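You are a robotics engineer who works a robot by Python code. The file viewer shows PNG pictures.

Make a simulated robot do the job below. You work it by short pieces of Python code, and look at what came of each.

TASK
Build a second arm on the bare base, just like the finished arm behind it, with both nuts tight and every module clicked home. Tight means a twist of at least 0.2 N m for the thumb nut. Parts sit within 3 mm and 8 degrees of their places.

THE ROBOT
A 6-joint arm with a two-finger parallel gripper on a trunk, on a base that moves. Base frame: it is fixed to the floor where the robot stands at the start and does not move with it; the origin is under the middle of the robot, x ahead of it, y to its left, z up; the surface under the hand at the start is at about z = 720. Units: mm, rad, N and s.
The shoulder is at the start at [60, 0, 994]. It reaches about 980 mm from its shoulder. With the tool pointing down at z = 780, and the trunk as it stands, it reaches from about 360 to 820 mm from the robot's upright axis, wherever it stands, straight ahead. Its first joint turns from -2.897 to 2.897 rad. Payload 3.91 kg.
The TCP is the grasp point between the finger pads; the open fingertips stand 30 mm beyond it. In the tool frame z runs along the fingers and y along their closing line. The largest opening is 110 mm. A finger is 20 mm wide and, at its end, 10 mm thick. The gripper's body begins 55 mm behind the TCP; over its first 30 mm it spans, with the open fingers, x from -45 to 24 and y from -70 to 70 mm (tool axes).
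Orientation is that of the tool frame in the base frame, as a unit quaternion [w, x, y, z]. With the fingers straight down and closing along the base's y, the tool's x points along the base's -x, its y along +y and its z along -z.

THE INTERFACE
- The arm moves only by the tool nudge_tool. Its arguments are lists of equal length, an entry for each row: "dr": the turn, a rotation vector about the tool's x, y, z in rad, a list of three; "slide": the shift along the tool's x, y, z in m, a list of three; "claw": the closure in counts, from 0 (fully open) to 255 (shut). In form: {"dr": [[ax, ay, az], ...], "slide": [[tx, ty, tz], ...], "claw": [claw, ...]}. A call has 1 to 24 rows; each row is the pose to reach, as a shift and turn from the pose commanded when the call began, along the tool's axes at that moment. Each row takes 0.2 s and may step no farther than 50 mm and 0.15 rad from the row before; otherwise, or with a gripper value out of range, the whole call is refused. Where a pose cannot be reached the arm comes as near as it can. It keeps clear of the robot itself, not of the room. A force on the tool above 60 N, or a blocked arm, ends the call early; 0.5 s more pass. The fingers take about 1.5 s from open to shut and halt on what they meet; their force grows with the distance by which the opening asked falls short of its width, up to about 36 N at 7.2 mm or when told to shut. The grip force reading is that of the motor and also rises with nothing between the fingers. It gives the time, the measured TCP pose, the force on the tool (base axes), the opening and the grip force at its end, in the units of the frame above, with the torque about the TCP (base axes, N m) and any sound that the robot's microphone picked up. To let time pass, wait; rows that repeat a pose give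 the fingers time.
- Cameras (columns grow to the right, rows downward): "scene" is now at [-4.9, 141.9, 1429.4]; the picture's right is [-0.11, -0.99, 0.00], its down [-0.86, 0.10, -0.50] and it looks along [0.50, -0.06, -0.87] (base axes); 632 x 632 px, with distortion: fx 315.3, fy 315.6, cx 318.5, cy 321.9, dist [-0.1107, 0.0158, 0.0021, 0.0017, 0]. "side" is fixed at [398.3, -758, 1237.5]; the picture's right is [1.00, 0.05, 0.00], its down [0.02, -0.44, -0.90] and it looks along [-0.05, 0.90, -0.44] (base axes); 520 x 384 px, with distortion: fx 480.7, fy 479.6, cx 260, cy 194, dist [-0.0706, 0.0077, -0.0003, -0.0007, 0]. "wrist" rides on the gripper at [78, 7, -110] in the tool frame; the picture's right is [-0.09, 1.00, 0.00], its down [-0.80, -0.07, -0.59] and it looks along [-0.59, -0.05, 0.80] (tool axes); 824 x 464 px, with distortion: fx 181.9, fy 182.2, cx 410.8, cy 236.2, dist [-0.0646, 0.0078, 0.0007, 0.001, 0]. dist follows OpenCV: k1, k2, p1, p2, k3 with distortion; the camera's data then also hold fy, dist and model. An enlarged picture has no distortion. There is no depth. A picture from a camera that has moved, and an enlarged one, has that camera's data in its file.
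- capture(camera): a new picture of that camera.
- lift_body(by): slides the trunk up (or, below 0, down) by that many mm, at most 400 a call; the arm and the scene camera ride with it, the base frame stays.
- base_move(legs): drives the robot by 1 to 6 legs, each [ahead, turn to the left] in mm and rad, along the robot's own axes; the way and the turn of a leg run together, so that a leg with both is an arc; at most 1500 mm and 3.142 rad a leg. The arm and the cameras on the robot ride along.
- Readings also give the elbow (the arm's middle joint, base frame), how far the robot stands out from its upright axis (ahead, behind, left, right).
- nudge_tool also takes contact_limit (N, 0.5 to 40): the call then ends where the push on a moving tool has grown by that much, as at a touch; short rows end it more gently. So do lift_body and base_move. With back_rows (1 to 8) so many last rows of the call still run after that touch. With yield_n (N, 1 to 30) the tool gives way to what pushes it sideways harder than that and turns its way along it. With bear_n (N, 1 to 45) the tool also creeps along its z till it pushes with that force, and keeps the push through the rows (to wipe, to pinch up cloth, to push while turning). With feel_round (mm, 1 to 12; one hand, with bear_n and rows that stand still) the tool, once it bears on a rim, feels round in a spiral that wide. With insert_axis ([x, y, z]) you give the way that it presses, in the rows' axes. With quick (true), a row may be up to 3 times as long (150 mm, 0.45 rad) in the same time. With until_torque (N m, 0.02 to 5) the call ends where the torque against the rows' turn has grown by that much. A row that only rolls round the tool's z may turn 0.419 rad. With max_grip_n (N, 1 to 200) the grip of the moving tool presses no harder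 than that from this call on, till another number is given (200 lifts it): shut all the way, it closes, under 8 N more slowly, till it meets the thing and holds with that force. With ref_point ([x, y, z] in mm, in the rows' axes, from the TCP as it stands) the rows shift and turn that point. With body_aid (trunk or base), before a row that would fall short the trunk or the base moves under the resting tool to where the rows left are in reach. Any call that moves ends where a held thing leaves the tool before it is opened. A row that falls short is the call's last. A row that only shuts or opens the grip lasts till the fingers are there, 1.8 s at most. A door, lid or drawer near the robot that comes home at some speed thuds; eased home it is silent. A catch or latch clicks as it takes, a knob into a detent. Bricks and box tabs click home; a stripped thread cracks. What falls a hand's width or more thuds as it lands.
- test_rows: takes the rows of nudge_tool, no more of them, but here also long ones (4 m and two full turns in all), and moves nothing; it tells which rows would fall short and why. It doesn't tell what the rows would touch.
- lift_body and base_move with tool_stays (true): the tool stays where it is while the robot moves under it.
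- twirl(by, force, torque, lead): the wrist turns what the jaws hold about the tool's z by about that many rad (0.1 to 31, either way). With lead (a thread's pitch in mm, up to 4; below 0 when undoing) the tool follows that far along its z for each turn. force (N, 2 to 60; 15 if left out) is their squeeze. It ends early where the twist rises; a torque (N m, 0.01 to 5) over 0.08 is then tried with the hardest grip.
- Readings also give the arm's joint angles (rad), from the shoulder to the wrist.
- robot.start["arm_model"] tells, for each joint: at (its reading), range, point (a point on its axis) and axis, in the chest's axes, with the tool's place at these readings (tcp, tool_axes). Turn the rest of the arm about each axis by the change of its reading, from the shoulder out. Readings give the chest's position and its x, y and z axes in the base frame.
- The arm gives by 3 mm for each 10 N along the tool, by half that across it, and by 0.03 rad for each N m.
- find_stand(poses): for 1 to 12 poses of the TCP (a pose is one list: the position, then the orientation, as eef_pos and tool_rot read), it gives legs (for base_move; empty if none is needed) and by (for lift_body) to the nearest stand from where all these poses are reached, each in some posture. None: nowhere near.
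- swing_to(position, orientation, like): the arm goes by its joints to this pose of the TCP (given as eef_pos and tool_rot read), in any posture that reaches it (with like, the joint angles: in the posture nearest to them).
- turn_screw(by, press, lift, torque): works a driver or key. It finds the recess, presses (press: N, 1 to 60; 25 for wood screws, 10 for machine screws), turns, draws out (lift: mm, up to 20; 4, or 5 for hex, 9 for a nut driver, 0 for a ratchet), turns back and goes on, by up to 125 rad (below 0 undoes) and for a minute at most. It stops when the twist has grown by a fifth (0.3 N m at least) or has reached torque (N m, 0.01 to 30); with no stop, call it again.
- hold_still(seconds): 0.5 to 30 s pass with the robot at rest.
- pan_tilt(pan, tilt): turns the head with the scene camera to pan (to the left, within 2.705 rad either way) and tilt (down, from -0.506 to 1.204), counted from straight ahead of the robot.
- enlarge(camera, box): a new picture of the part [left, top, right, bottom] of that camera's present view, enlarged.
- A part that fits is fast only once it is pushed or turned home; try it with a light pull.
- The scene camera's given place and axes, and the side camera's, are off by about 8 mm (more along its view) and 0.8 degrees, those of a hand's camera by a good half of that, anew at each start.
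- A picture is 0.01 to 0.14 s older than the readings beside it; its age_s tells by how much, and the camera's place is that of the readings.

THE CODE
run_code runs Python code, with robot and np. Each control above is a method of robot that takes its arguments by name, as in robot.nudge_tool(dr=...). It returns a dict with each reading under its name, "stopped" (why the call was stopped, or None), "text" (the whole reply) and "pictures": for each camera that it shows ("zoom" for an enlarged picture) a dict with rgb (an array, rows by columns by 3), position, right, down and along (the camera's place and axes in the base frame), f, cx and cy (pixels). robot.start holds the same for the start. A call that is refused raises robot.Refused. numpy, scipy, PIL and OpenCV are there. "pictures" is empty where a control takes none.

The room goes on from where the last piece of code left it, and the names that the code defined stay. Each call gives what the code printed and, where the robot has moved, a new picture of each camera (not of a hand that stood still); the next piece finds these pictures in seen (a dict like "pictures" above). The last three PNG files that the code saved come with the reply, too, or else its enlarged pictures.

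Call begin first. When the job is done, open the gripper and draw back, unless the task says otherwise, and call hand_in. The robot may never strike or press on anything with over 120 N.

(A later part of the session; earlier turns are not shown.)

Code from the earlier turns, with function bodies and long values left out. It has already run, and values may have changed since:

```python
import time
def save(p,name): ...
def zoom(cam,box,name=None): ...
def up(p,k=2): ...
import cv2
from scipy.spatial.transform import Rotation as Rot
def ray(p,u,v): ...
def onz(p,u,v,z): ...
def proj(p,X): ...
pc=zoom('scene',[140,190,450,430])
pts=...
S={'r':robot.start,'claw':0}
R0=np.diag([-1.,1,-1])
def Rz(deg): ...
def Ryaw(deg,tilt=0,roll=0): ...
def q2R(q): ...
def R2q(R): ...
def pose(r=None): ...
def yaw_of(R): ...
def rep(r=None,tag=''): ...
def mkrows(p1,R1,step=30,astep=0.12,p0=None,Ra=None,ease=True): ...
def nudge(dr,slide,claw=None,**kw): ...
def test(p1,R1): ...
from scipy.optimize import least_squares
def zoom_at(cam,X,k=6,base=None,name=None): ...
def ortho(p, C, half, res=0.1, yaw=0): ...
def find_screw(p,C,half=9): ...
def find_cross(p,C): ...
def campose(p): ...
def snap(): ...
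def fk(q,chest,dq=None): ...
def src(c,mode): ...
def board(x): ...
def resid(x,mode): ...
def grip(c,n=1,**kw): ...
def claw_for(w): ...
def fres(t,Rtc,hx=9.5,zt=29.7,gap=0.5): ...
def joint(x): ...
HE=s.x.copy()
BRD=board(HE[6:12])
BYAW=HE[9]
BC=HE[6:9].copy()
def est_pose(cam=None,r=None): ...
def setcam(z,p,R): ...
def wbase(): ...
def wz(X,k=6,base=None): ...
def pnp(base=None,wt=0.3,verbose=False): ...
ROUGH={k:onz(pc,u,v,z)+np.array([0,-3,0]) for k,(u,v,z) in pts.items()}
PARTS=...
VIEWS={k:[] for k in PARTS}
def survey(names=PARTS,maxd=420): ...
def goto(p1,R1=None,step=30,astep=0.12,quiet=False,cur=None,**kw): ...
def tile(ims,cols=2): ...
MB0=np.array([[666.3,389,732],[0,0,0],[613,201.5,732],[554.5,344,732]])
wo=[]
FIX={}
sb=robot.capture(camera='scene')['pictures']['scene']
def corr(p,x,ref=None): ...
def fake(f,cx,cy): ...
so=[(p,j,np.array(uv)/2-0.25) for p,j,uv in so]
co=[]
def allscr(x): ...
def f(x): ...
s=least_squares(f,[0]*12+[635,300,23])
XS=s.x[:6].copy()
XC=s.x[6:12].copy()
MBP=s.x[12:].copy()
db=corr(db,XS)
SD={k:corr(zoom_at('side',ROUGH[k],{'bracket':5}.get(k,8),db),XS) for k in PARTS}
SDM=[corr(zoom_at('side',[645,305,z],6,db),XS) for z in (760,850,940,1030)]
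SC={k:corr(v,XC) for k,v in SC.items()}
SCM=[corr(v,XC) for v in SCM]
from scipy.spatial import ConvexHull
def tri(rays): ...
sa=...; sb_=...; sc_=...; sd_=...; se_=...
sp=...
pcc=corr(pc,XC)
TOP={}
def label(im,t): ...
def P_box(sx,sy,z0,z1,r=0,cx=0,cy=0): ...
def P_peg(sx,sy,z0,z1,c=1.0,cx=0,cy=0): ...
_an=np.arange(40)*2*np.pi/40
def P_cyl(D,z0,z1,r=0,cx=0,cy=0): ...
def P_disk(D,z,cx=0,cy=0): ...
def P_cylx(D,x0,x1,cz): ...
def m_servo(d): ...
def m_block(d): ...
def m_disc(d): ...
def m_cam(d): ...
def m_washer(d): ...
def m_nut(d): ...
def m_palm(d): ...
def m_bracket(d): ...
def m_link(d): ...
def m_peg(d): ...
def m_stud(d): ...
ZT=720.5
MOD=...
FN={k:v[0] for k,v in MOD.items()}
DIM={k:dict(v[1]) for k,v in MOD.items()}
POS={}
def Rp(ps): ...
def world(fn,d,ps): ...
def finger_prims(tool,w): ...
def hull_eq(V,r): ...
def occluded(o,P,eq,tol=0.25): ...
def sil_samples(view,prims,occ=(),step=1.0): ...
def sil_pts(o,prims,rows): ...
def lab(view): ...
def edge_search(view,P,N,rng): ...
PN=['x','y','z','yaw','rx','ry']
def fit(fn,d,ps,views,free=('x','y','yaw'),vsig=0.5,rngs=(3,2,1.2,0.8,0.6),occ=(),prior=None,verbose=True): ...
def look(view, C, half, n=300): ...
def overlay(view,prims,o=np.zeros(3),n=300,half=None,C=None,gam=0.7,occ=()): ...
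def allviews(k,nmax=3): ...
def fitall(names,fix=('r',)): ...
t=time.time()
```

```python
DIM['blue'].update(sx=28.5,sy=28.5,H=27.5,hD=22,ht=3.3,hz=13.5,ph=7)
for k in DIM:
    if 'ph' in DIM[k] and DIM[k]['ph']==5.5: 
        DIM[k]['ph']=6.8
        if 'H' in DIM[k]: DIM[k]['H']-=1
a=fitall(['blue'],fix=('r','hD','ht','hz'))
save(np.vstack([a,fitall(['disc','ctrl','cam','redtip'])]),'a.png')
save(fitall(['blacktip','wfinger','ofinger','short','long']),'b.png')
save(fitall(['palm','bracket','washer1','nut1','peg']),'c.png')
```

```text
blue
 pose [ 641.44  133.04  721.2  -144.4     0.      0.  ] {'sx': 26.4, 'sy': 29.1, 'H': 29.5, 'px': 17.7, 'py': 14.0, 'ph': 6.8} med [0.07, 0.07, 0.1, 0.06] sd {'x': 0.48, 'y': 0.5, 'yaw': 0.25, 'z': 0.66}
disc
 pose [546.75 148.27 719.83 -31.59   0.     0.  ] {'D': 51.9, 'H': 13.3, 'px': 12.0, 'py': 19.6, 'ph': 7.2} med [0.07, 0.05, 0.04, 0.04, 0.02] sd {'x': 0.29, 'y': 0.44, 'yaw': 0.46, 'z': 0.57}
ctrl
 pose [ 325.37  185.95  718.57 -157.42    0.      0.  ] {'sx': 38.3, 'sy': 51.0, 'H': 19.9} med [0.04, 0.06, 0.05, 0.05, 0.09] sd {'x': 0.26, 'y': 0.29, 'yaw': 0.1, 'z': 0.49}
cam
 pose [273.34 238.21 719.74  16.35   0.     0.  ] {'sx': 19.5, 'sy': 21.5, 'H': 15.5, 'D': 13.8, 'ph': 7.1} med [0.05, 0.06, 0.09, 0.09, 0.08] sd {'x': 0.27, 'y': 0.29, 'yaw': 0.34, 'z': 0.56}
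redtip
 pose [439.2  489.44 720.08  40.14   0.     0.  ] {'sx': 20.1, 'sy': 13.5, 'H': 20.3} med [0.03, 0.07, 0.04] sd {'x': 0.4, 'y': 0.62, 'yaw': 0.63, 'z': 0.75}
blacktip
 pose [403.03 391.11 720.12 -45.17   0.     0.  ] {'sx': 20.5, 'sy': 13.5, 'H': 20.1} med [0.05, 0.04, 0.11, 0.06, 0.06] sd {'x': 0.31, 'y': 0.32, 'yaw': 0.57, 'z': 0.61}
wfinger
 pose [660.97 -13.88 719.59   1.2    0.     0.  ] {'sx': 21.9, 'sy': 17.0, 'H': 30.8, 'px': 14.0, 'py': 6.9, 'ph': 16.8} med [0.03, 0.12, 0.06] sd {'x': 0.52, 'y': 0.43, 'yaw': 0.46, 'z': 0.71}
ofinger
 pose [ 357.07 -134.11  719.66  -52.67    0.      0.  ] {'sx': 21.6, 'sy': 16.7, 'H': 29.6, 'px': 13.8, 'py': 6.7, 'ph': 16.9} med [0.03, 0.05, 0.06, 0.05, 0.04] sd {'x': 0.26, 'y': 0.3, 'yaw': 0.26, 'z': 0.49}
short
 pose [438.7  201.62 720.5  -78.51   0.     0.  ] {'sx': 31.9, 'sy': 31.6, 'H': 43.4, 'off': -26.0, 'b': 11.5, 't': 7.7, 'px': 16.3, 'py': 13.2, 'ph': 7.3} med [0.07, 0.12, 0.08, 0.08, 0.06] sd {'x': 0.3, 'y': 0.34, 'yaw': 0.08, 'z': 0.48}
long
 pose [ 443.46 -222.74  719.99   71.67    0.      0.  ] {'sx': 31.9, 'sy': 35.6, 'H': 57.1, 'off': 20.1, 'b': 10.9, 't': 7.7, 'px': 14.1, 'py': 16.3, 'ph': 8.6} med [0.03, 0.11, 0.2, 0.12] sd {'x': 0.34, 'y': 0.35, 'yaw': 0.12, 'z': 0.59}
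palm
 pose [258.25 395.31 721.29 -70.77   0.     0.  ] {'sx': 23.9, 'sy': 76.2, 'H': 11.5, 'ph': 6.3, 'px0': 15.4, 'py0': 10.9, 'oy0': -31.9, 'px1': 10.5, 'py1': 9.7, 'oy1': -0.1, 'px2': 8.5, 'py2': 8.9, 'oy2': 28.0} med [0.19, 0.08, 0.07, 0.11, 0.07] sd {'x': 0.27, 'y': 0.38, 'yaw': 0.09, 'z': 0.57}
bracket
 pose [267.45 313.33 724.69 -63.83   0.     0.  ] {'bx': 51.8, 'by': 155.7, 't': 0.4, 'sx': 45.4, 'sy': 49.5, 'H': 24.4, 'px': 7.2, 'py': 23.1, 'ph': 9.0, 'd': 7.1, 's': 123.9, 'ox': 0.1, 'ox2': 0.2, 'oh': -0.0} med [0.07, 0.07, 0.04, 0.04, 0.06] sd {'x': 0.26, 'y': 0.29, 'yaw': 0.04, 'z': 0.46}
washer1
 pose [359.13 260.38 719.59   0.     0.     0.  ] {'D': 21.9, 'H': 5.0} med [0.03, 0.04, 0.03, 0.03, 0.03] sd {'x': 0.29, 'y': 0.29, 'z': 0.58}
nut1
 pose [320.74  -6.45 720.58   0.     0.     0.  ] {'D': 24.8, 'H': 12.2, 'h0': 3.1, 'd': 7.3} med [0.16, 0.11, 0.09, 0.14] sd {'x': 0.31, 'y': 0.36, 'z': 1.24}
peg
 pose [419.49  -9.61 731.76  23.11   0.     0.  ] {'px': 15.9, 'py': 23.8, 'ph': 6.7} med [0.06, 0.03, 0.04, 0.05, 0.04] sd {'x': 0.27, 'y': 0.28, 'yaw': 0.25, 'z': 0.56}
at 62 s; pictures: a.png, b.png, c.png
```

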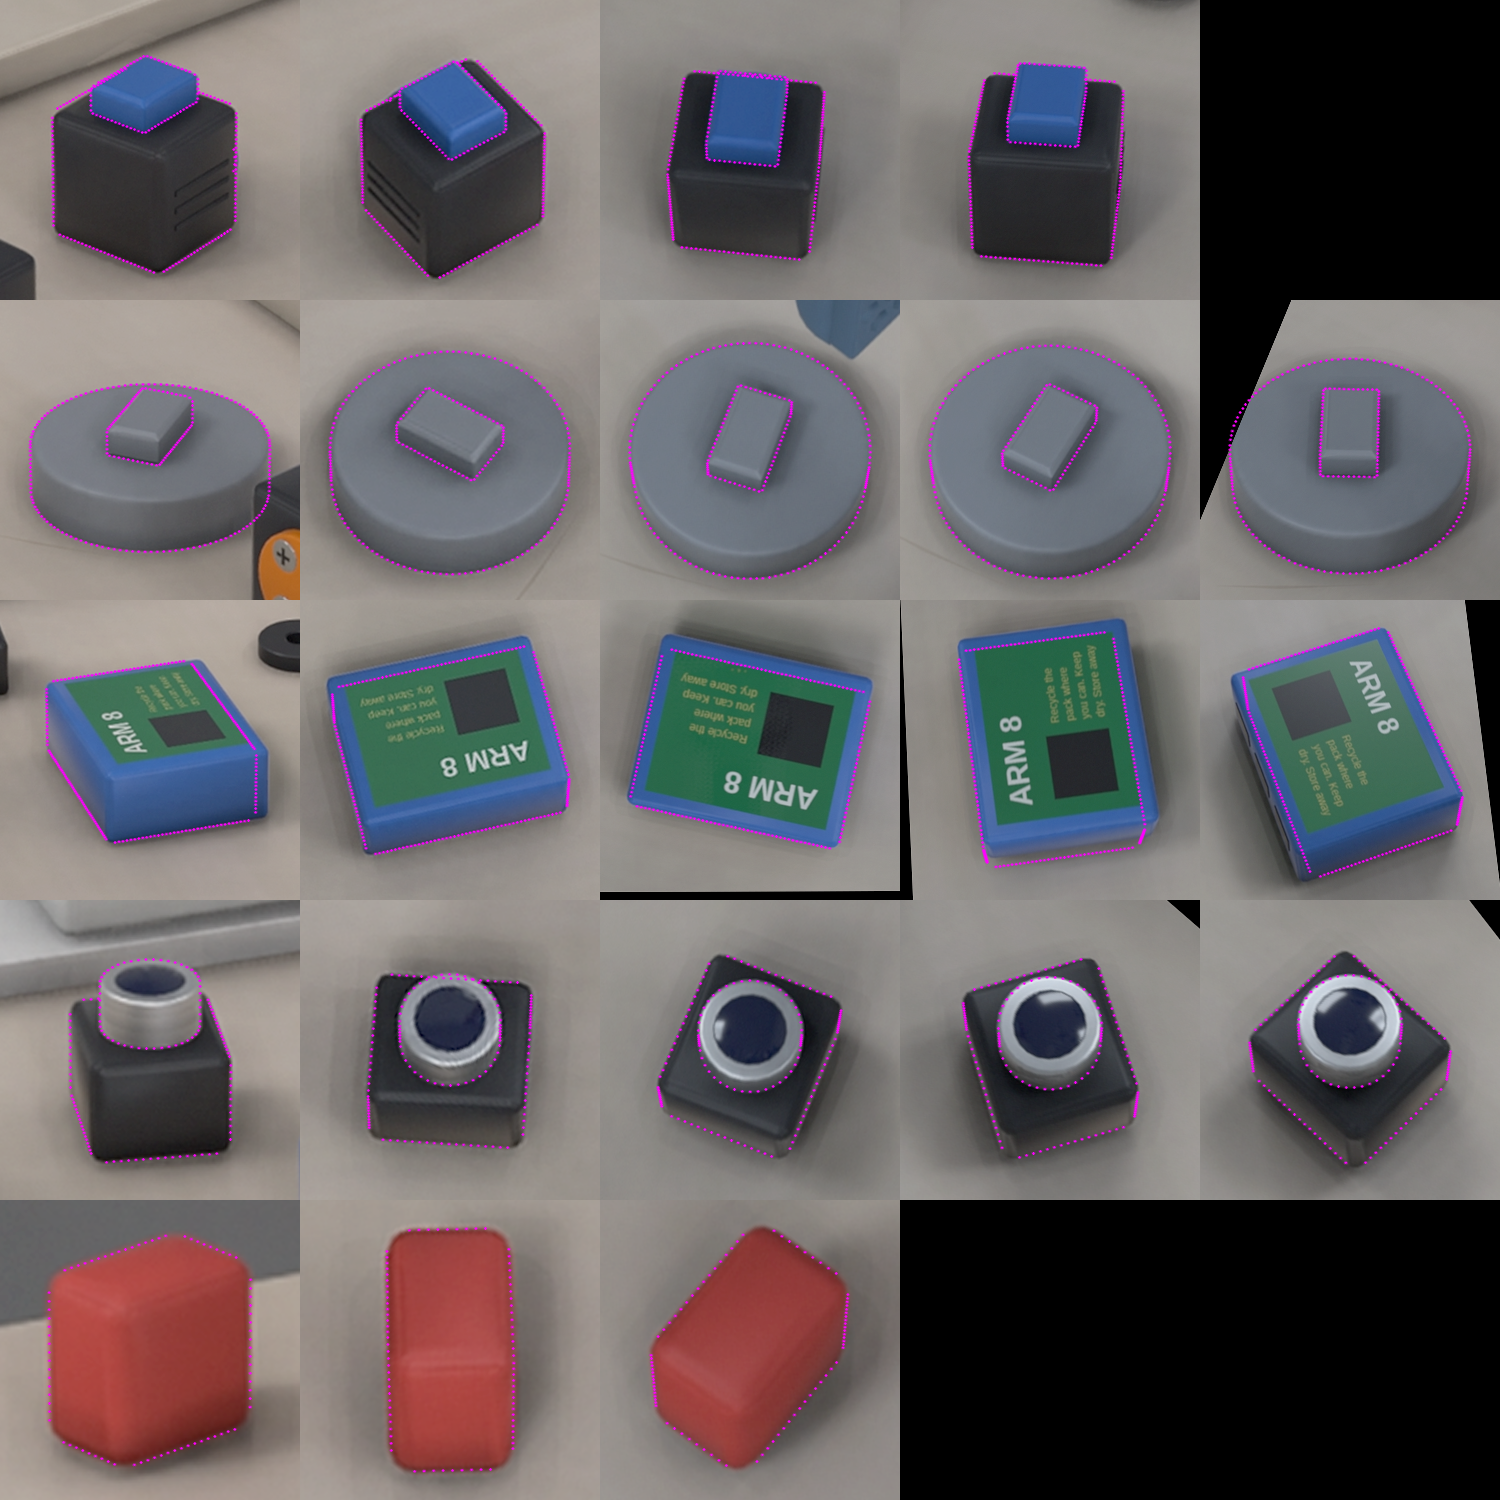

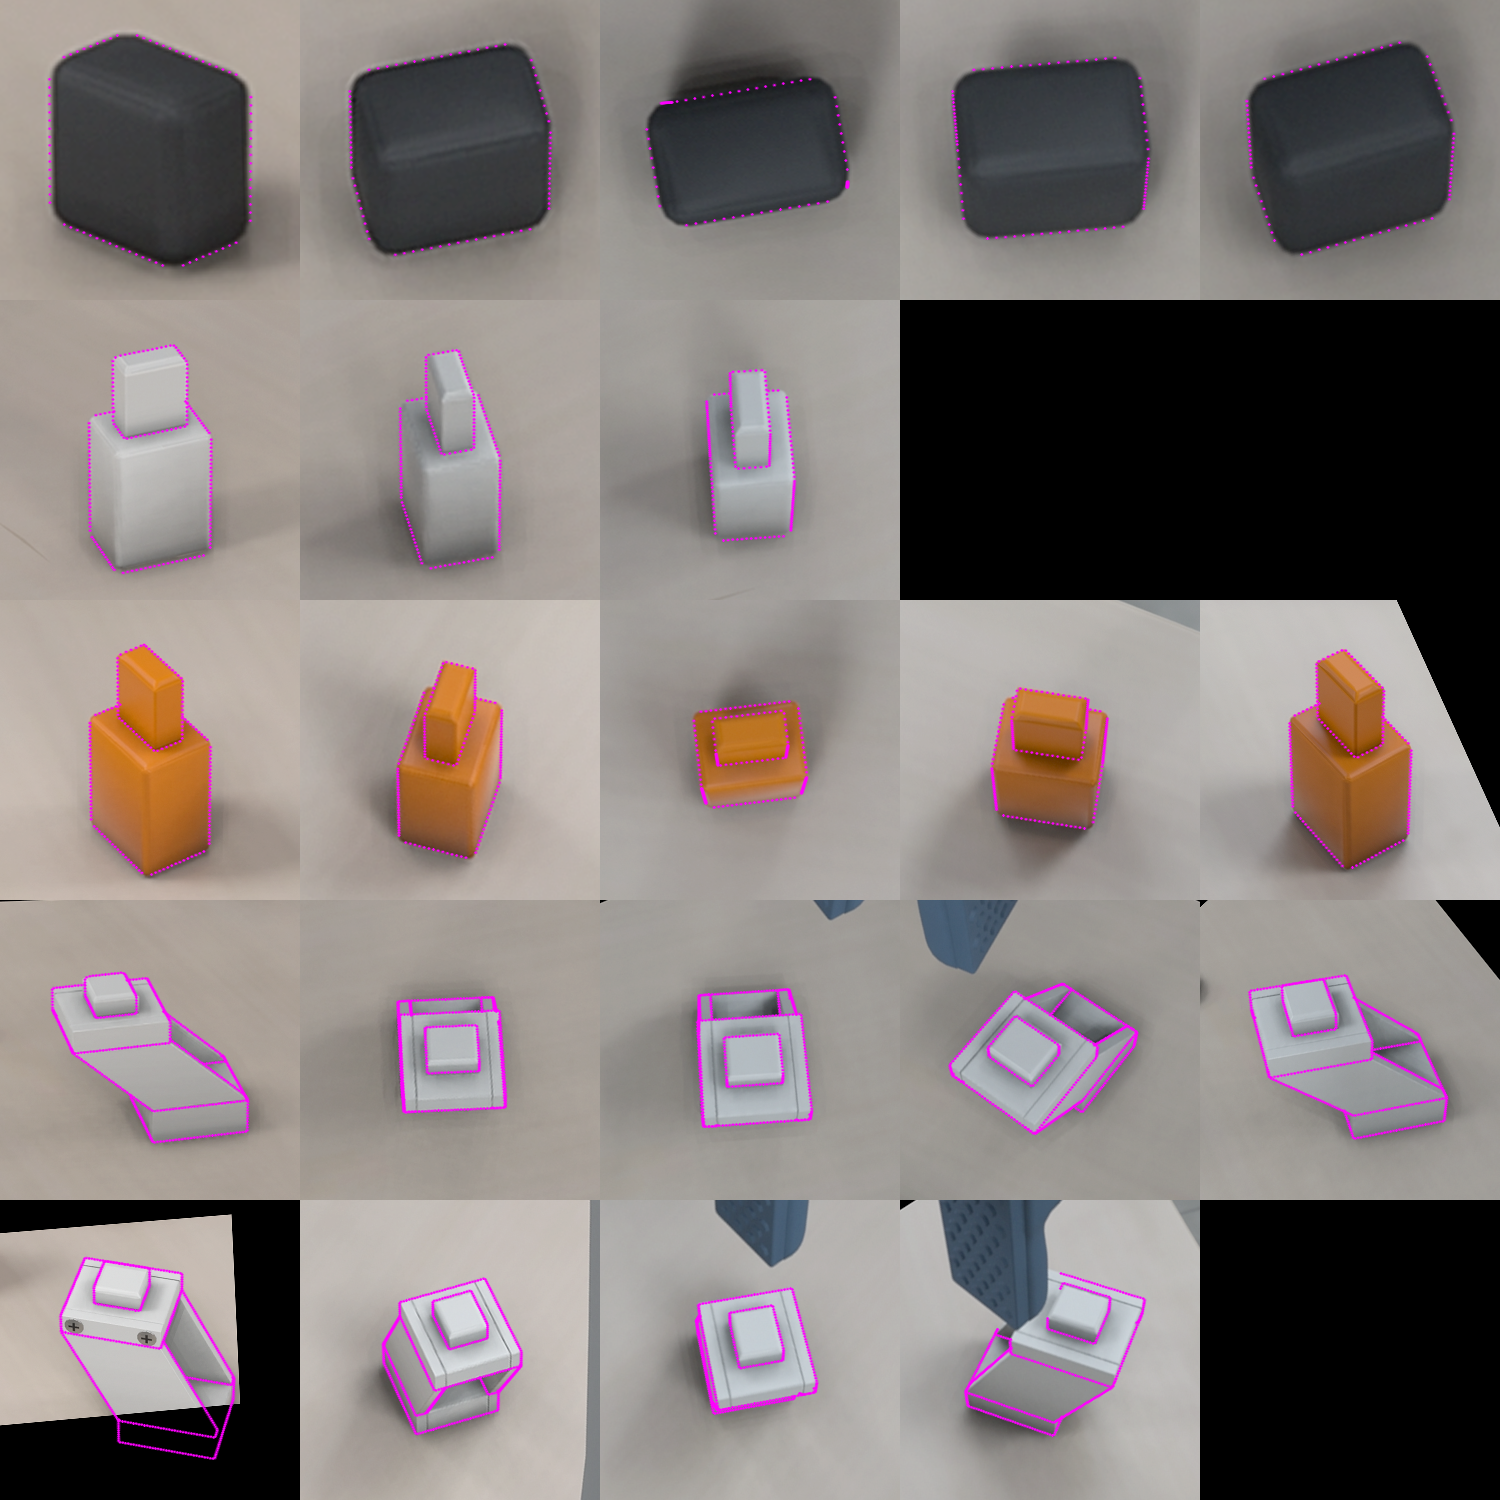

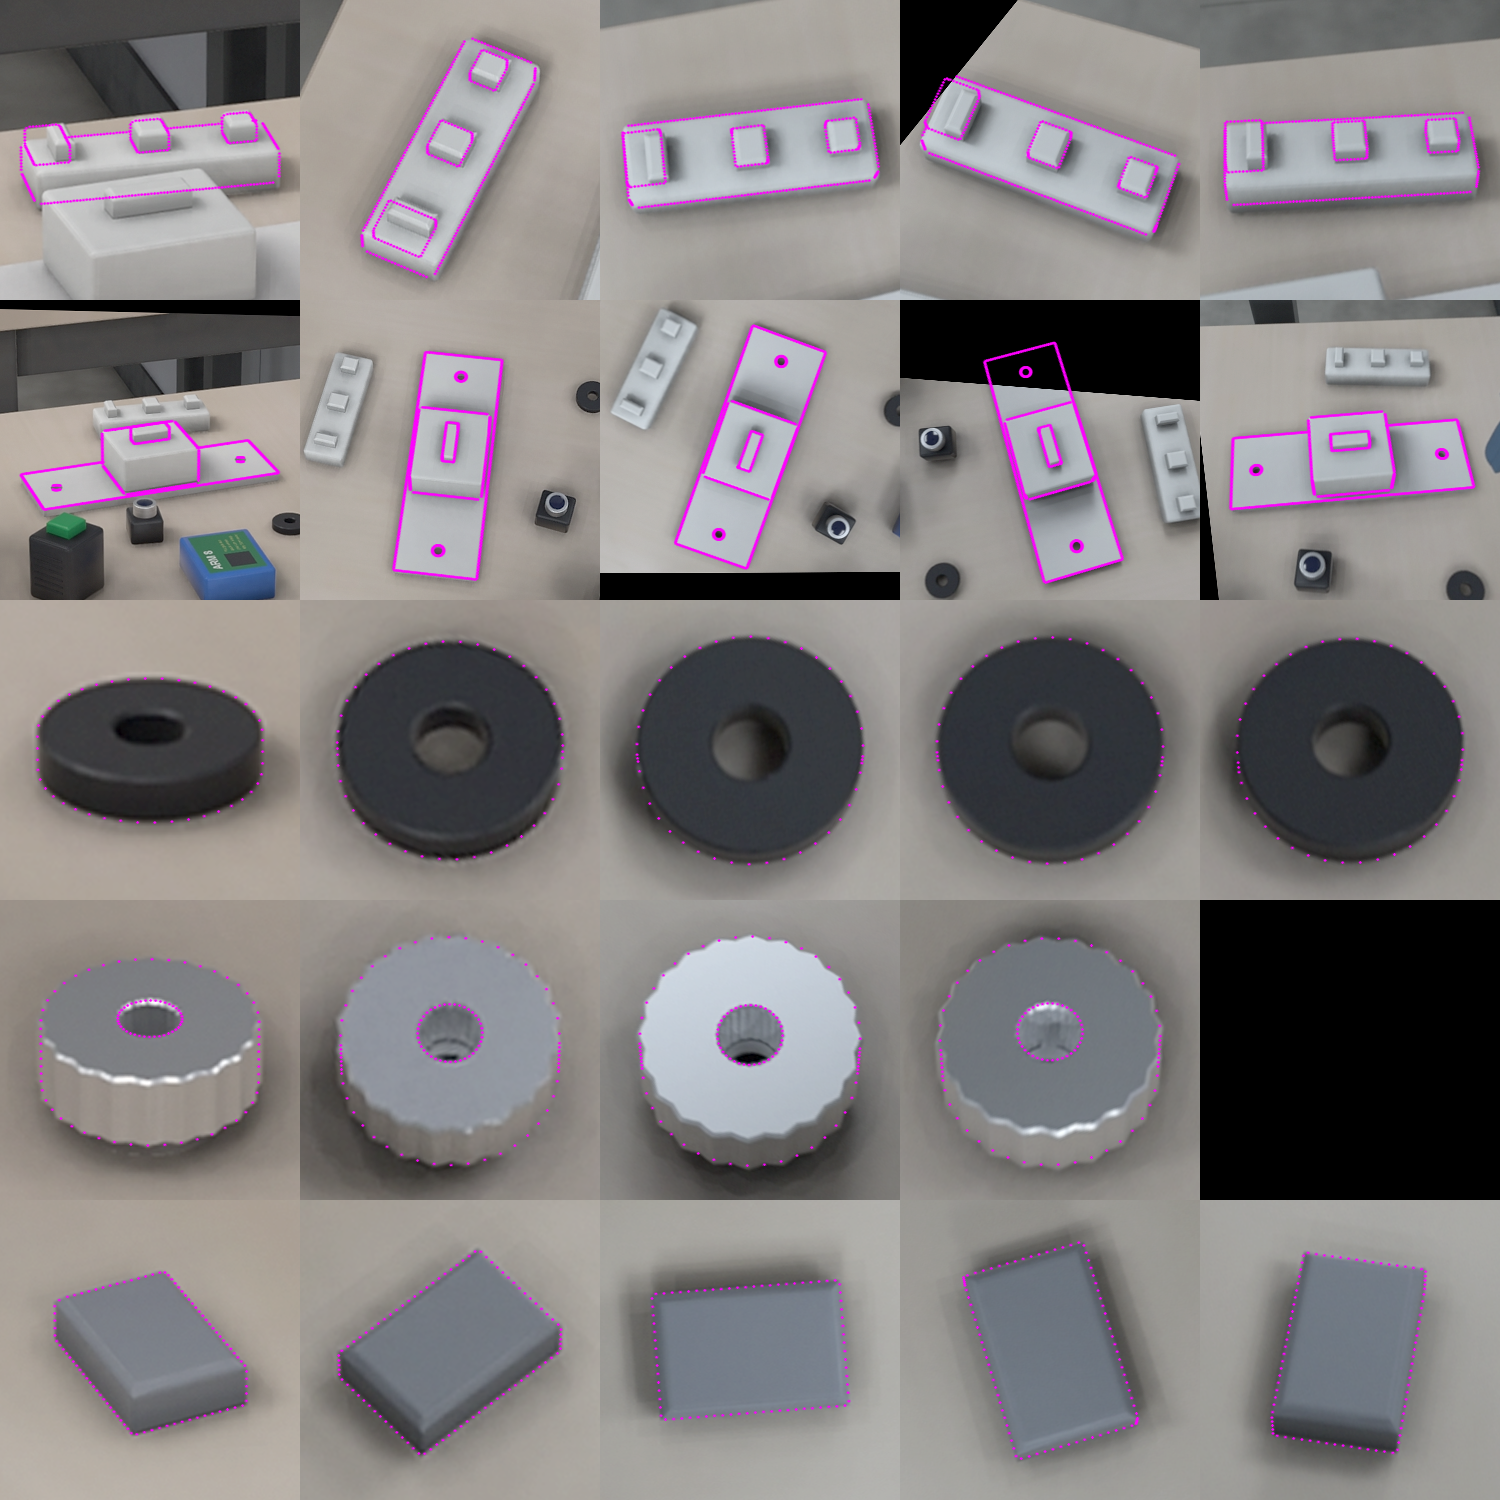

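```python
ZT=720.0
DIM['ctrl'].update(sx=42,sy=53,H=18); POS['ctrl'][:3]=[327,186.7,720]
DIM['palm'].update(sy=76,H=12.5,ph=6.8,px0=14,py0=5.5,oy0=-28,oy2=28); POS['palm'][2]=720
DIM['bracket'].update(t=5,H=29.5,ph=7); POS['bracket'][2]=720
def fit2(names,fix=('r',),skip={}):
    ims=[]
    for k in names:
        print(k); vs=allviews(k); base=['x','y']+([] if k[:3] in('nut','was') else ['yaw'])
        ps=POS[k].copy(); ps[2]=720; vs=[v for i,v in enumerate(vs) if i not in skip.get(k,())]
        d,ps,vo=fit(FN[k],DIM[k],ps,vs,base+[a for a in DIM[k] if a not in fix],rngs=(1.5,1.2,0.8,0.6))
        DIM[k],POS[k]=d,ps
        row=[overlay(v,world(FN[k],d,ps),o) for v,o in zip(vs,vo)]; ims+=row+[np.zeros((300,300,3),np.uint8)]*(5-len(row))
    return tile(ims,5)
DIM['blue'].update(H=28,sx=27,sy=29)
DIM['nut2'].update(DIM['nut1']); DIM['washer2'].update(DIM['washer1'])
save(fit2(['ctrl','palm','bracket','blue'],fix=('r','hD','ht','hz','t'),skip={'palm':(0,)}),'a.png')
for k in ('nut2','washer2'):
    ps=POS[k].copy(); ps[2]=720; _,POS[k],_=fit(FN[k],DIM[k],ps,[SD[k],SC[k]],['x','y'])
st=[]
for k,sg in (('studL',1),('studR',-1)):
    d,ps,vo=fit(m_stud,dict(D=6,H=24),[*(BC+Rz(BYAW)@[25,sg*62,0]),0,0,0],allviews(k,5) if False else [SD[k],SC[k]]+VIEWS[k][:5],['x','y','D','H'],rngs=(4,3,2,1.2,0.8))
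    POS[k]=ps; DIM[k]=d; FN[k]=m_stud; print(k,Rz(BYAW).T@(ps[:3]-BC))
    st+=[overlay(v,world(m_stud,d,ps),o,n=250) for v,o in zip([SD[k],SC[k]]+VIEWS[k][:5],vo)]
print('peg',Rz(BYAW).T@(POS['peg'][:3]-BC))
save(tile(st,7),'b.png')
```

```text
ctrl
 pose [ 326.64  187.37  720.   -157.51    0.      0.  ] {'sx': 41.7, 'sy': 51.5, 'H': 19.4} med [0.05, 0.04, 0.03, 0.05, 0.04] sd {'x': 0.26, 'y': 0.28, 'yaw': 0.08}
palm
 pose [258.09 395.95 720.   -70.8    0.     0.  ] {'sx': 24.1, 'sy': 76.5, 'H': 11.0, 'ph': 6.6, 'px0': 12.6, 'py0': 5.9, 'oy0': -28.3, 'px1': 10.4, 'py1': 9.6, 'oy1': -0.2, 'px2': 8.3, 'py2': 8.7, 'oy2': 28.1} med [0.09, 0.1, 0.11, 0.08] sd {'x': 0.29, 'y': 0.31, 'yaw': 0.09}
bracket
 pose [267.42 313.38 720.   -63.82   0.     0.  ] {'bx': 51.8, 'by': 155.9, 'sx': 45.4, 'sy': 49.6, 'H': 29.0, 'px': 7.4, 'py': 23.8, 'ph': 6.7, 'd': 7.1, 's': 124.0, 'ox': 0.1, 'ox2': 0.1, 'oh': 0.0} med [0.07, 0.07, 0.05, 0.05, 0.07] sd {'x': 0.26, 'y': 0.28, 'yaw': 0.04}
blue
 pose [ 642.    133.61  720.   -144.41    0.      0.  ] {'sx': 26.2, 'sy': 29.2, 'H': 29.6, 'px': 17.7, 'py': 14.1, 'ph': 6.8} med [0.06, 0.07, 0.1, 0.06] sd {'x': 0.35, 'y': 0.37, 'yaw': 0.25}
 pose [723.95 170.35 720.     0.     0.     0.  ] {} med [0.09, 0.11] sd {'x': 0.69, 'y': 0.82}
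 pose [578.47 503.3  720.     0.     0.     0.  ] {} med [0.06, 0.03] sd {'x': 0.65, 'y': 0.96}
 pose [452.44  72.91 732.12   0.     0.     0.  ] {'D': 3.9, 'H': 24.0} med [0.09, 0.07, 0.07, 0.08, 0.21, 0.08, 0.02] sd {'x': 0.29, 'y': 0.33}
studL [24.3  63.09  0.  ]
 pose [500.75 -42.38 732.12   0.     0.     0.  ] {'D': 5.8, 'H': 23.5} med [0.33, 0.21, 0.07, 0.1, 0.22, 0.06, 0.06] sd {'x': 0.23, 'y': 0.22}
studR [ 23.46 -61.92   0.  ]
peg [-38.41   0.13  -0.36]
at 62 s; pictures: a.png, b.png
```

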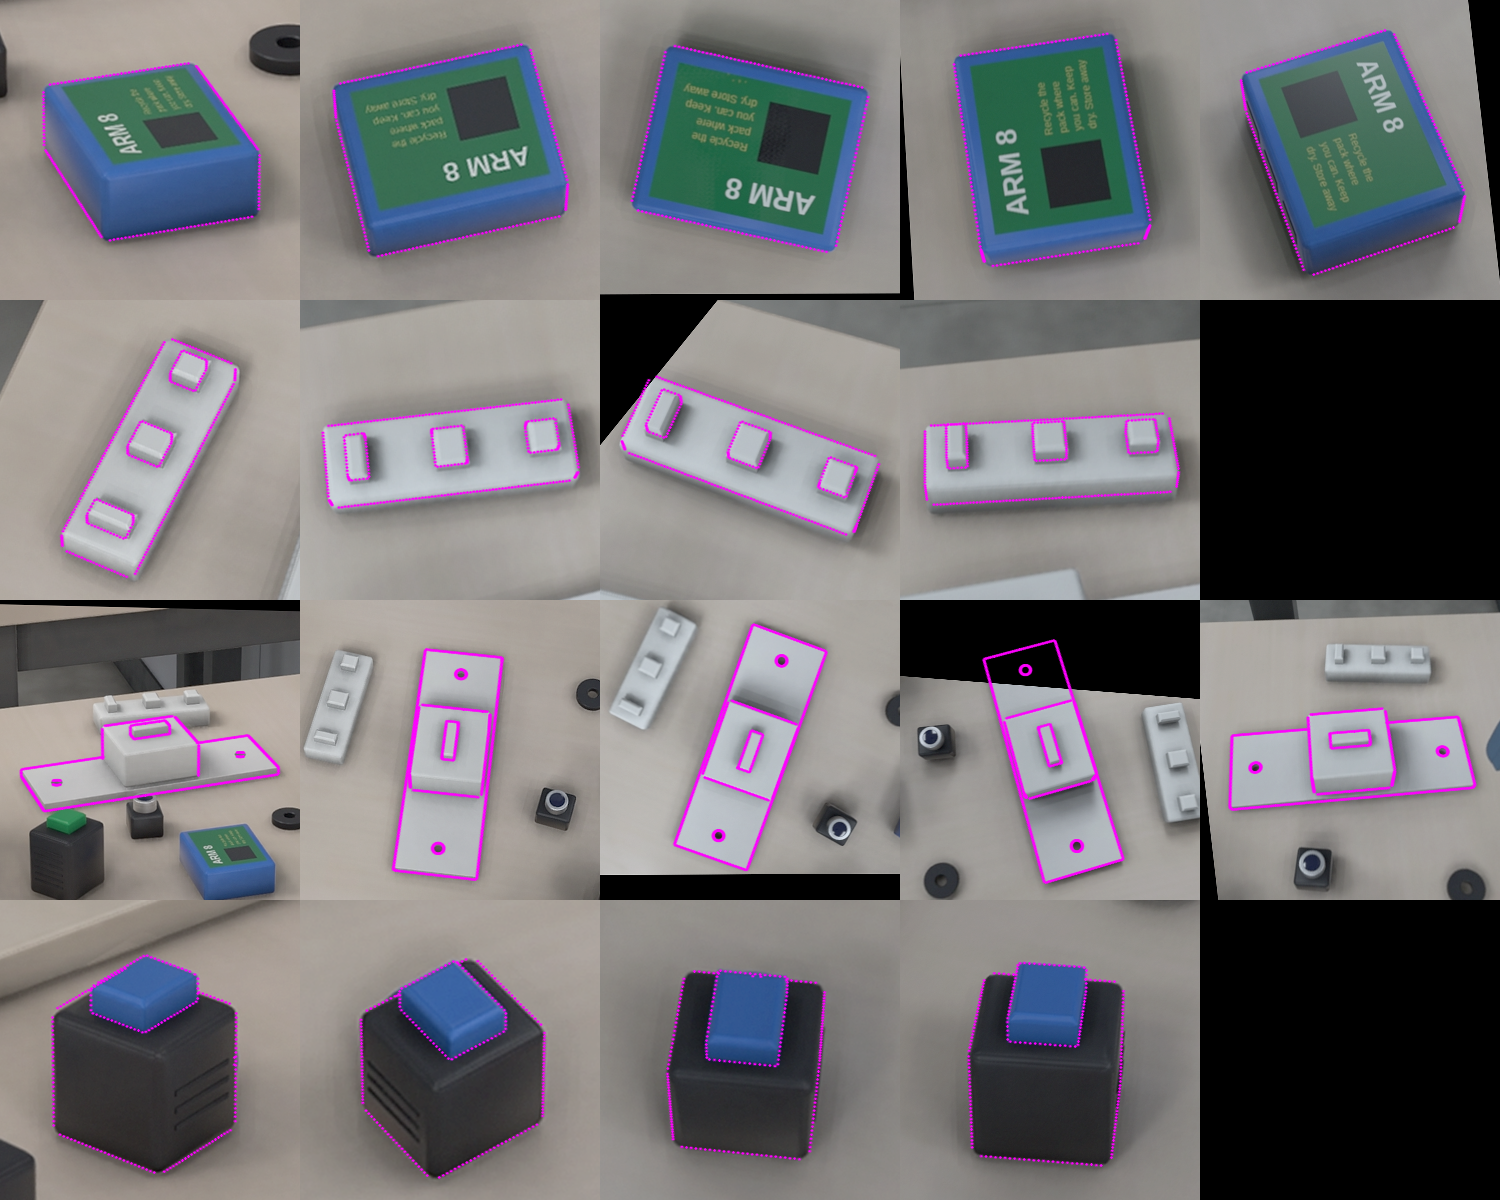

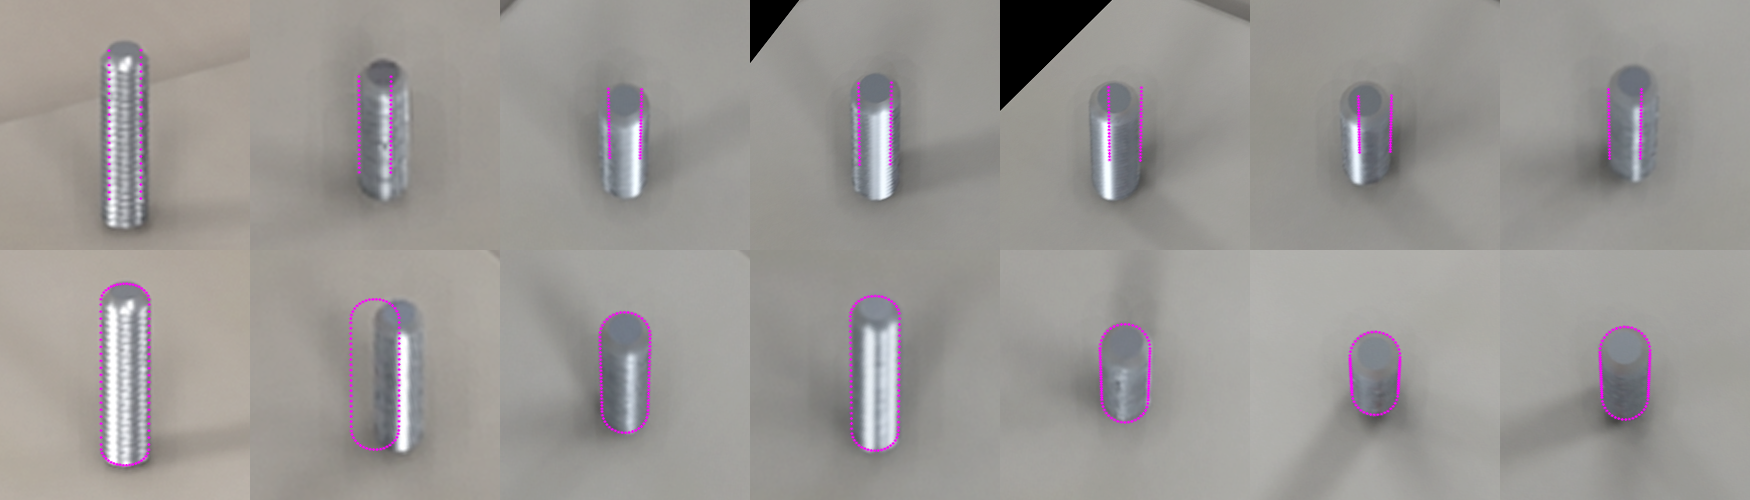

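```python
DIM['palm'].update(H=12.3); DIM['studL']=dict(DIM['studR'])
ASM=dict(bracket=(23.5,0,0),yellow=(23.5,0,29),disc=(23.5,0,62.5),orange=(23.5,0,75.5),long=(23.5,0,119),green=(23.5,20,177),short=(23.5,20,216.5),blue=(23.5,-6,260),palm=(23.5,-6,289.5),wfinger=(23.5,22,301.5),ofinger=(23.5,-34,301.5),cam=(23.5,-6,301.5),blacktip=(23.5,22,331.5),redtip=(23.5,-34,331.5),ctrl=(-38.5,0,0),washer1=(23.5,62,5),washer2=(23.5,-62,5),nut1=(23.5,62,10),nut2=(23.5,-62,10))
MC=np.array([MBP[0],MBP[1],BC[2]]); MY=MBP[2]
def mpose(k,C=MC,Y=MY): return np.array([*(C+Rz(Y)@ASM[k]),Y,0,0])
allp=sum([world(FN[k],DIM[k],mpose(k)) for k in ASM],[])
ims=[]
for vs in (SDM,SCM):
    for v,z in zip(vs,(760,850,945,1035)):
        ims.append(overlay(v,allp,n=470,half=62,C=[*(MC+Rz(MY)@[23.5 if z>800 else 0,5,0])[:2],z]))
save(tile(ims,4),'a.png')
```

```text
at 62 s; pictures: a.png
```

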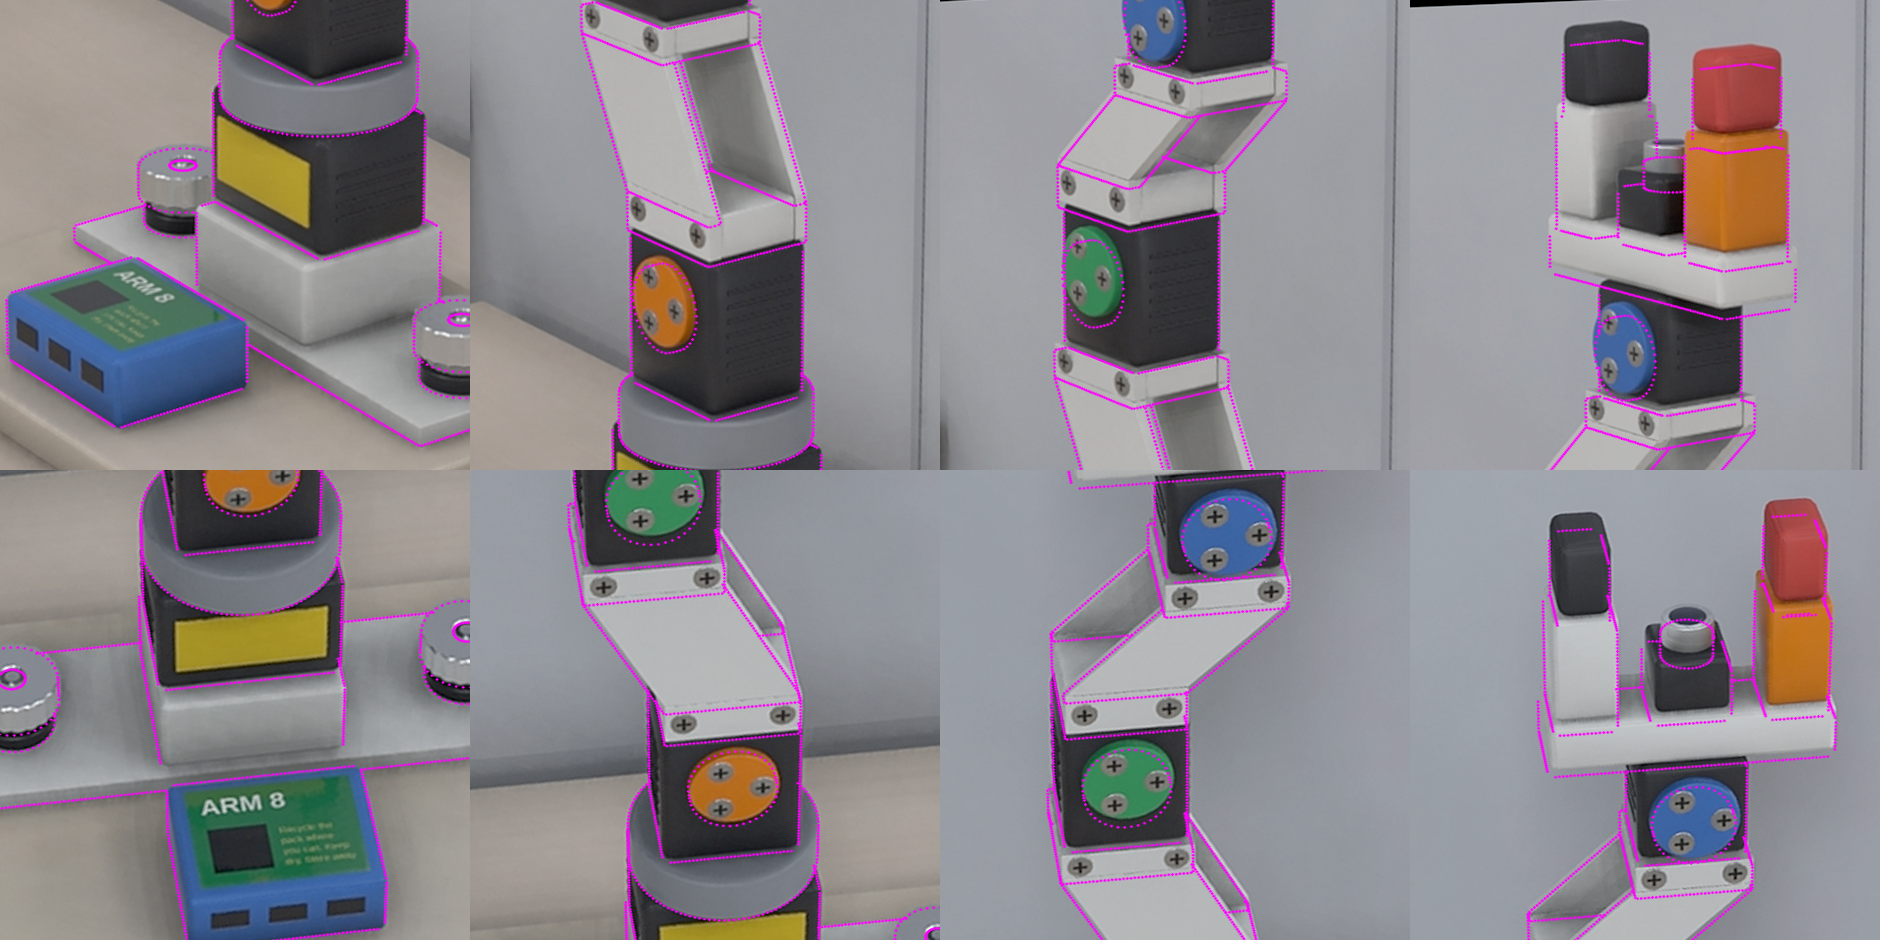

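```python
for k,h in dict(yellow=34,disc=14,orange=44,long=58,green=40,short=44,blue=30,palm=14,wfinger=30,ofinger=30,ctrl=20,cam=16).items(): DIM[k]['H']=h
for k in ('yellow','disc','orange','long','green','short','blue','palm'): DIM[k]['ph']=6.6
DIM['green']['hz']=24; DIM['blue']['hz']=14.5; DIM['long']['off']=20; DIM['short']['off']=-26
z=0
for k in ['bracket','yellow','disc','orange','long','green','short','blue','palm']:
    ASM[k]=(ASM[k][0],ASM[k][1],z); z+=DIM[k]['H']
for k in ('wfinger','ofinger','cam'): ASM[k]=(ASM[k][0],ASM[k][1],z)
for k in ('blacktip','redtip'): ASM[k]=(ASM[k][0],ASM[k][1],z+30)
for v in SDM+SCM: v['sig']=0.05
for k in ASM:
    zc=ASM[k][2]+732+DIM[k]['H']/2; i=int(np.argmin(np.abs(np.array([760,855,945,1030])-zc)))
    occ=sum([world(FN[j],DIM[j],mpose(j)) for j in ASM if j!=k],[])
    fr=['x','y','z']+([] if k[:3] in ('nut','was','dis') else ['yaw'])+(['sx','sy'] if k=='cam' else [])
    fn=FN[k] if k[:3] in('nut','was') or k in('cam','ctrl','blacktip','redtip') else (lambda d,f=FN[k]:[p for p in f(d) if len(p[0])!=12])
    d,ps,vo=fit(fn,DIM[k],mpose(k),[SDM[i],SCM[i]],fr,rngs=(1.5,1,0.7),occ=occ,verbose=False)
    print(k,ASM[k],Rz(MY).T@(ps[:3]-MC),round(ps[3]-MY,1),[round(d[a],1) for a in fr if a not in PN])
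```

```text
bracket (23.5, 0, 0) [23.25 -0.38  0.35] 0.0 []
yellow (23.5, 0, np.float64(29.02617080965035)) [23.56 -0.12 29.95] 0.4 []
disc (23.5, 0, np.float64(63.02617080965035)) [23.31  0.05 62.89] 0.0 []
orange (23.5, 0, np.float64(77.02617080965035)) [23.54 -0.09 77.07] 0.3 []
long (23.5, 0, np.float64(121.02617080965035)) [ 23.43  -0.42 120.54] -0.2 []
green (23.5, 20, np.float64(179.02617080965035)) [ 23.44  19.83 178.1 ] 1.3 []
short (23.5, 20, np.float64(219.02617080965035)) [ 23.28  19.68 218.38] 0.2 []
blue (23.5, -6, np.float64(263.02617080965035)) [ 23.51  -6.09 262.16] 0.3 []
palm (23.5, -6, np.float64(293.02617080965035)) [ 23.03  -6.49 292.35] 0.4 []
wfinger (23.5, 22, np.float64(307.02617080965035)) [ 23.4   21.78 305.99] -0.2 []
ofinger (23.5, -34, np.float64(307.02617080965035)) [ 23.27 -34.14 305.96] -0.6 []
cam (23.5, -6, np.float64(307.02617080965035)) [ 23.4   -6.14 305.9 ] 0.3 [np.float64(20.6), np.float64(19.5)]
blacktip (23.5, 22, np.float64(337.02617080965035)) [ 23.33  21.78 336.67] 0.6 []
redtip (23.5, -34, np.float64(337.02617080965035)) [ 23.45 -34.06 336.46] 0.0 []
ctrl (-38.5, 0, 0) [-38.45  -0.16  -0.19] -0.2 []
washer1 (23.5, 62, 5) [23.77 61.81  5.  ] 0.0 []
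washer2 (23.5, -62, 5) [ 24.04 -61.56   5.  ] 0.0 []
nut1 (23.5, 62, 10) [23.28 61.78 11.38] 0.0 []
nut2 (23.5, -62, 10) [ 23.45 -61.97  11.29] 0.0 []
at 62 s; pictures: none, as the robot has not moved
```

```python
DIM['cam'].update(sx=21.4,sy=19.5); POS['cam'][3]-=90
for k in POS:
    if k not in ('peg','studL','studR'): POS[k][2]=720
for k in ASM:
    if ASM[k][2]>150: ASM[k]=(ASM[k][0],ASM[k][1],ASM[k][2]-0.7)
def wview(prims=None,C=None,k=None,base=None):
    base=base or wbase()
    if prims is not None:
        uv=proj(base,np.vstack([V for V,r in prims])); lo,hi=uv.min(0)-9,uv.max(0)+9; c=(lo+hi)/2
        a=max((hi[0]-lo[0])/2,(hi[1]-lo[1])/2*824/464,824/12); b=a*464/824
        z=zoom('wrist',[max(0,c[0]-a),max(0,c[1]-b),min(824,c[0]+a),min(464,c[1]+b)]); z=setcam(z,*base['tool'])
    else: z=wz(C,k,base)
    z['w']=S['r']['width']; z['sig']=0.01; return z
ROUND=('nut1','nut2','washer1','washer2')
def measure(k,ps=None,free=None,rngs=(3,2,1.2,0.8,0.6),prior=None,base=None,occ=(),verbose=True):
    ps=POS[k] if ps is None else ps
    v=wview(world(FN[k],DIM[k],ps),base=base)
    free=free or (['x','y']+([] if k in ROUND else ['yaw']))
    d,ps,_=fit(FN[k],DIM[k],ps,[v],free,rngs=rngs,prior=prior,occ=occ,verbose=verbose)
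    return ps,v,overlay(v,world(FN[k],DIM[k],ps),n=420,occ=occ)
def rel(dp=(0,0,0),drot=(0,0,0),n=None,step=10,R=None,**kw):
    # shift dp (base axes) and turn drot (deg, base axes) from the commanded pose
    R=pose()[1] if R is None else R; d=R.T@np.array(dp,float); rv=R.T@np.radians(drot)
    n=n or int(max(1,np.ceil(np.linalg.norm(d)/step),np.ceil(np.linalg.norm(rv)/0.1)))
    return nudge([rv*(i+1)/n for i in range(n)],[d*(i+1)/n for i in range(n)],**kw)
def settle(): S['r']=robot.hold_still(seconds=0.5); return S['r']
def hover(k,dyaw,ztip,open_w,h=55,off=(0,0)):
    ps=POS[k]; P=ps[:3]+Rz(ps[3])@[off[0],off[1],ztip+30+h]
    r=goto(P,ps[3]+dyaw,quiet=True)
    if abs(S['r']['width']-open_w)>1: grip(claw_for(open_w))
    settle(); rep()
    POS[k],v,im=measure(k); return im
print(test([267,313,759],-64),test([267,313,815],-64))
goto([380,200,950],-20); 
im=hover('bracket',0,9,75)
save(im,'a.png')
```

```text
every row is in reach every row is in reach
 p [379.8 202.1 948.2] yaw -20.28 zax [0. 0.] F [ 1.2  0.1 -0.4] T [0.05 0.02 0.  ] w 110.1 g 0.1 stop None []
 p [266.3 312.2 815.8] yaw -63.76 zax [0.08 0.35] F [ 0.1  0.  -0.1] T [-0.02 -0.02 -0.02] w 74.8 g 0.0 stop None []
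 pose [267.59 314.13 720.   -63.95   0.     0.  ] {} med [0.1] sd {'x': 0.04, 'y': 0.04, 'yaw': 0.05}
at 68 s; pictures: scene, wrist, side, a.png
```

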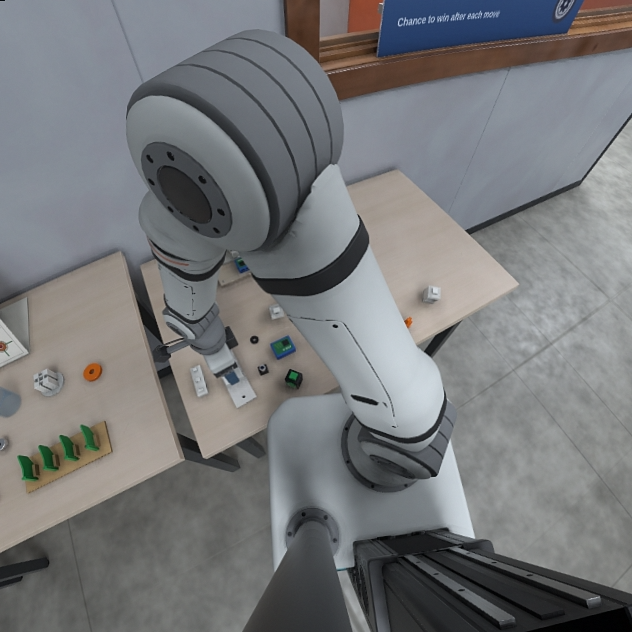

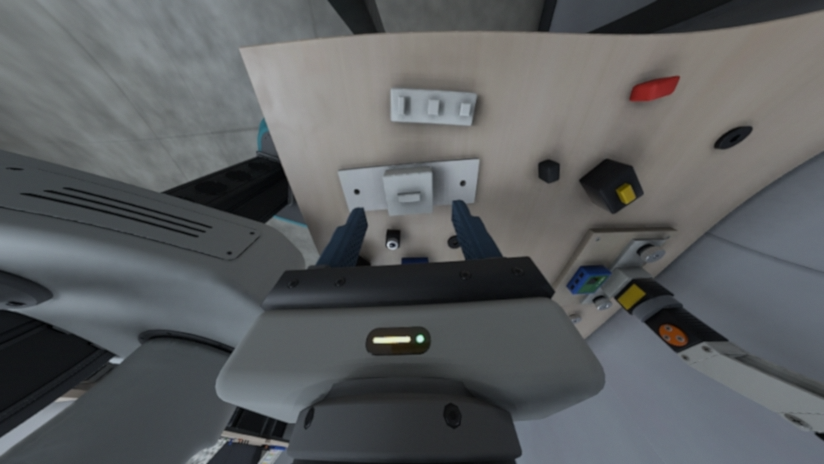

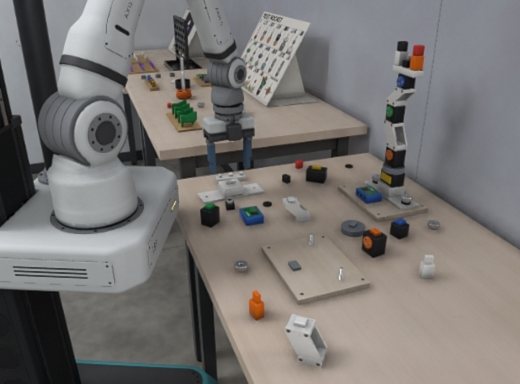

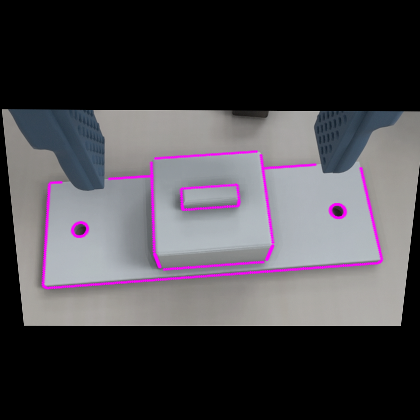

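```python
def ps_from(p,R):
    yaw=np.degrees(np.arctan2(R[1,0],R[0,0])); e=Rot.from_matrix(Rz(-yaw)@R).as_euler('xyz',degrees=True)
    return np.array([*p,yaw+e[2],e[0],e[1]])
def to_tool(ps,tool):
    p,R=tool; return R.T@(ps[:3]-p),R.T@Rp(ps)
def from_tool(h,tool):
    p,R=tool; return ps_from(p+R@h[0],R@h[1])
def hstr(h):
    ps=ps_from(h[0],R0@h[1]); return 'inhand xyz %s yaw %.2f tilt %.2f %.2f'%(h[0],ps[3],ps[4],ps[5])
def descend(k,dyaw,ztip,off=(0,0),tol=0.6):
    ps=POS[k]; P=ps[:3]+Rz(ps[3])@[off[0],off[1],ztip+30]
    p,R=est_pose(); goto([P[0],P[1],p[2]],ps[3]+dyaw,quiet=True)
    r=goto(P+[0,0,3],ps[3]+dyaw,step=10,quiet=True,contact_limit=6)
    if r['stopped']: return None
    for it in range(3):
        ps,v,im=measure(k,free=['x','y','z']+([] if k in ROUND else ['yaw']),prior={'z':0.05},rngs=(2,1.2,0.8,0.6)); POS[k]=ps; POS[k][2]=720
        P=ps[:3]+Rz(ps[3])@[off[0],off[1],ztip+30]; p,R=v['tool']; e=P-p; ey=(ps[3]+dyaw-yaw_of(R)+180)%360-180
        if k in ROUND: ey=0
        print('  err',e,round(ey,2))
        if (np.abs(e).max()<tol and abs(ey)<0.7) or it==2: break
        r=rel(e,(0,0,ey),contact_limit=6)
        if r['stopped']: rep(); return None
    S['hand']=to_tool(ps,v['tool']); return im
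def inhand(k,free=None,prior=None,rngs=(2,1.2,0.8,0.6),base=None):
    base=base or wbase(); ps=from_tool(S['hand'],base['tool'])
    free=free or (['x','y','z','rx','ry']+([] if k in ROUND else ['yaw']))
    ps,v,im=measure(k,ps,free=free,prior=prior or {'z':0.3,'rx':0.5,'ry':0.5},rngs=rngs,base=base,verbose=False)
    S['hand']=to_tool(ps,v['tool']); print(' ',hstr(S['hand'])); return im
def close_lift(k,h=40):
    grip(255); rep(tag='closed'); a=inhand(k)
    r=rel((0,0,h),step=10); settle(); rep(tag='lifted'); b=inhand(k); return [a,b]
im=descend('bracket',0,9)
if im is not None: save(tile([im]+close_lift('bracket',70),3),'a.png')
```

```text
pose [267.92 313.91 720.04 -63.91   0.     0.  ] {} med [0.12] sd {'x': 0.04, 'y': 0.05, 'z': 0.04, 'yaw': 0.06}
  err [-0.46 -0.68 -2.64] -0.1
 pose [267.42 313.63 720.02 -63.93   0.     0.  ] {} med [0.12] sd {'x': 0.04, 'y': 0.05, 'z': 0.04, 'yaw': 0.06}
  err [ 0.62  0.06 -0.17] -0.12
 pose [267.15 313.53 719.99 -63.81   0.     0.  ] {} med [0.09] sd {'x': 0.04, 'y': 0.04, 'z': 0.04, 'yaw': 0.05}
  err [-0.66  0.12  0.58] 0.43
closed p [267.1 312.8 757.8] yaw -64.27 zax [0.02 0.25] F [ 0.5 -0.6  1.4] T [ 0.09 -0.13 -0.05] w 48.9 g 35.7 stop None []
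  inhand xyz [ 0.1  -0.06 38.26] yaw 0.34 tilt 0.07 -0.25
lifted p [266.9 313.9 829.7] yaw -64.27 zax [0.06 0.1 ] F [-0.2 -0.8 -0.2] T [ 0.   -0.03  0.01] w 48.9 g 35.8 stop None []
  inhand xyz [ 0.08 -0.09 38.27] yaw 0.32 tilt 0.05 -0.22
at 76 s; pictures: scene, wrist, side, a.png
```

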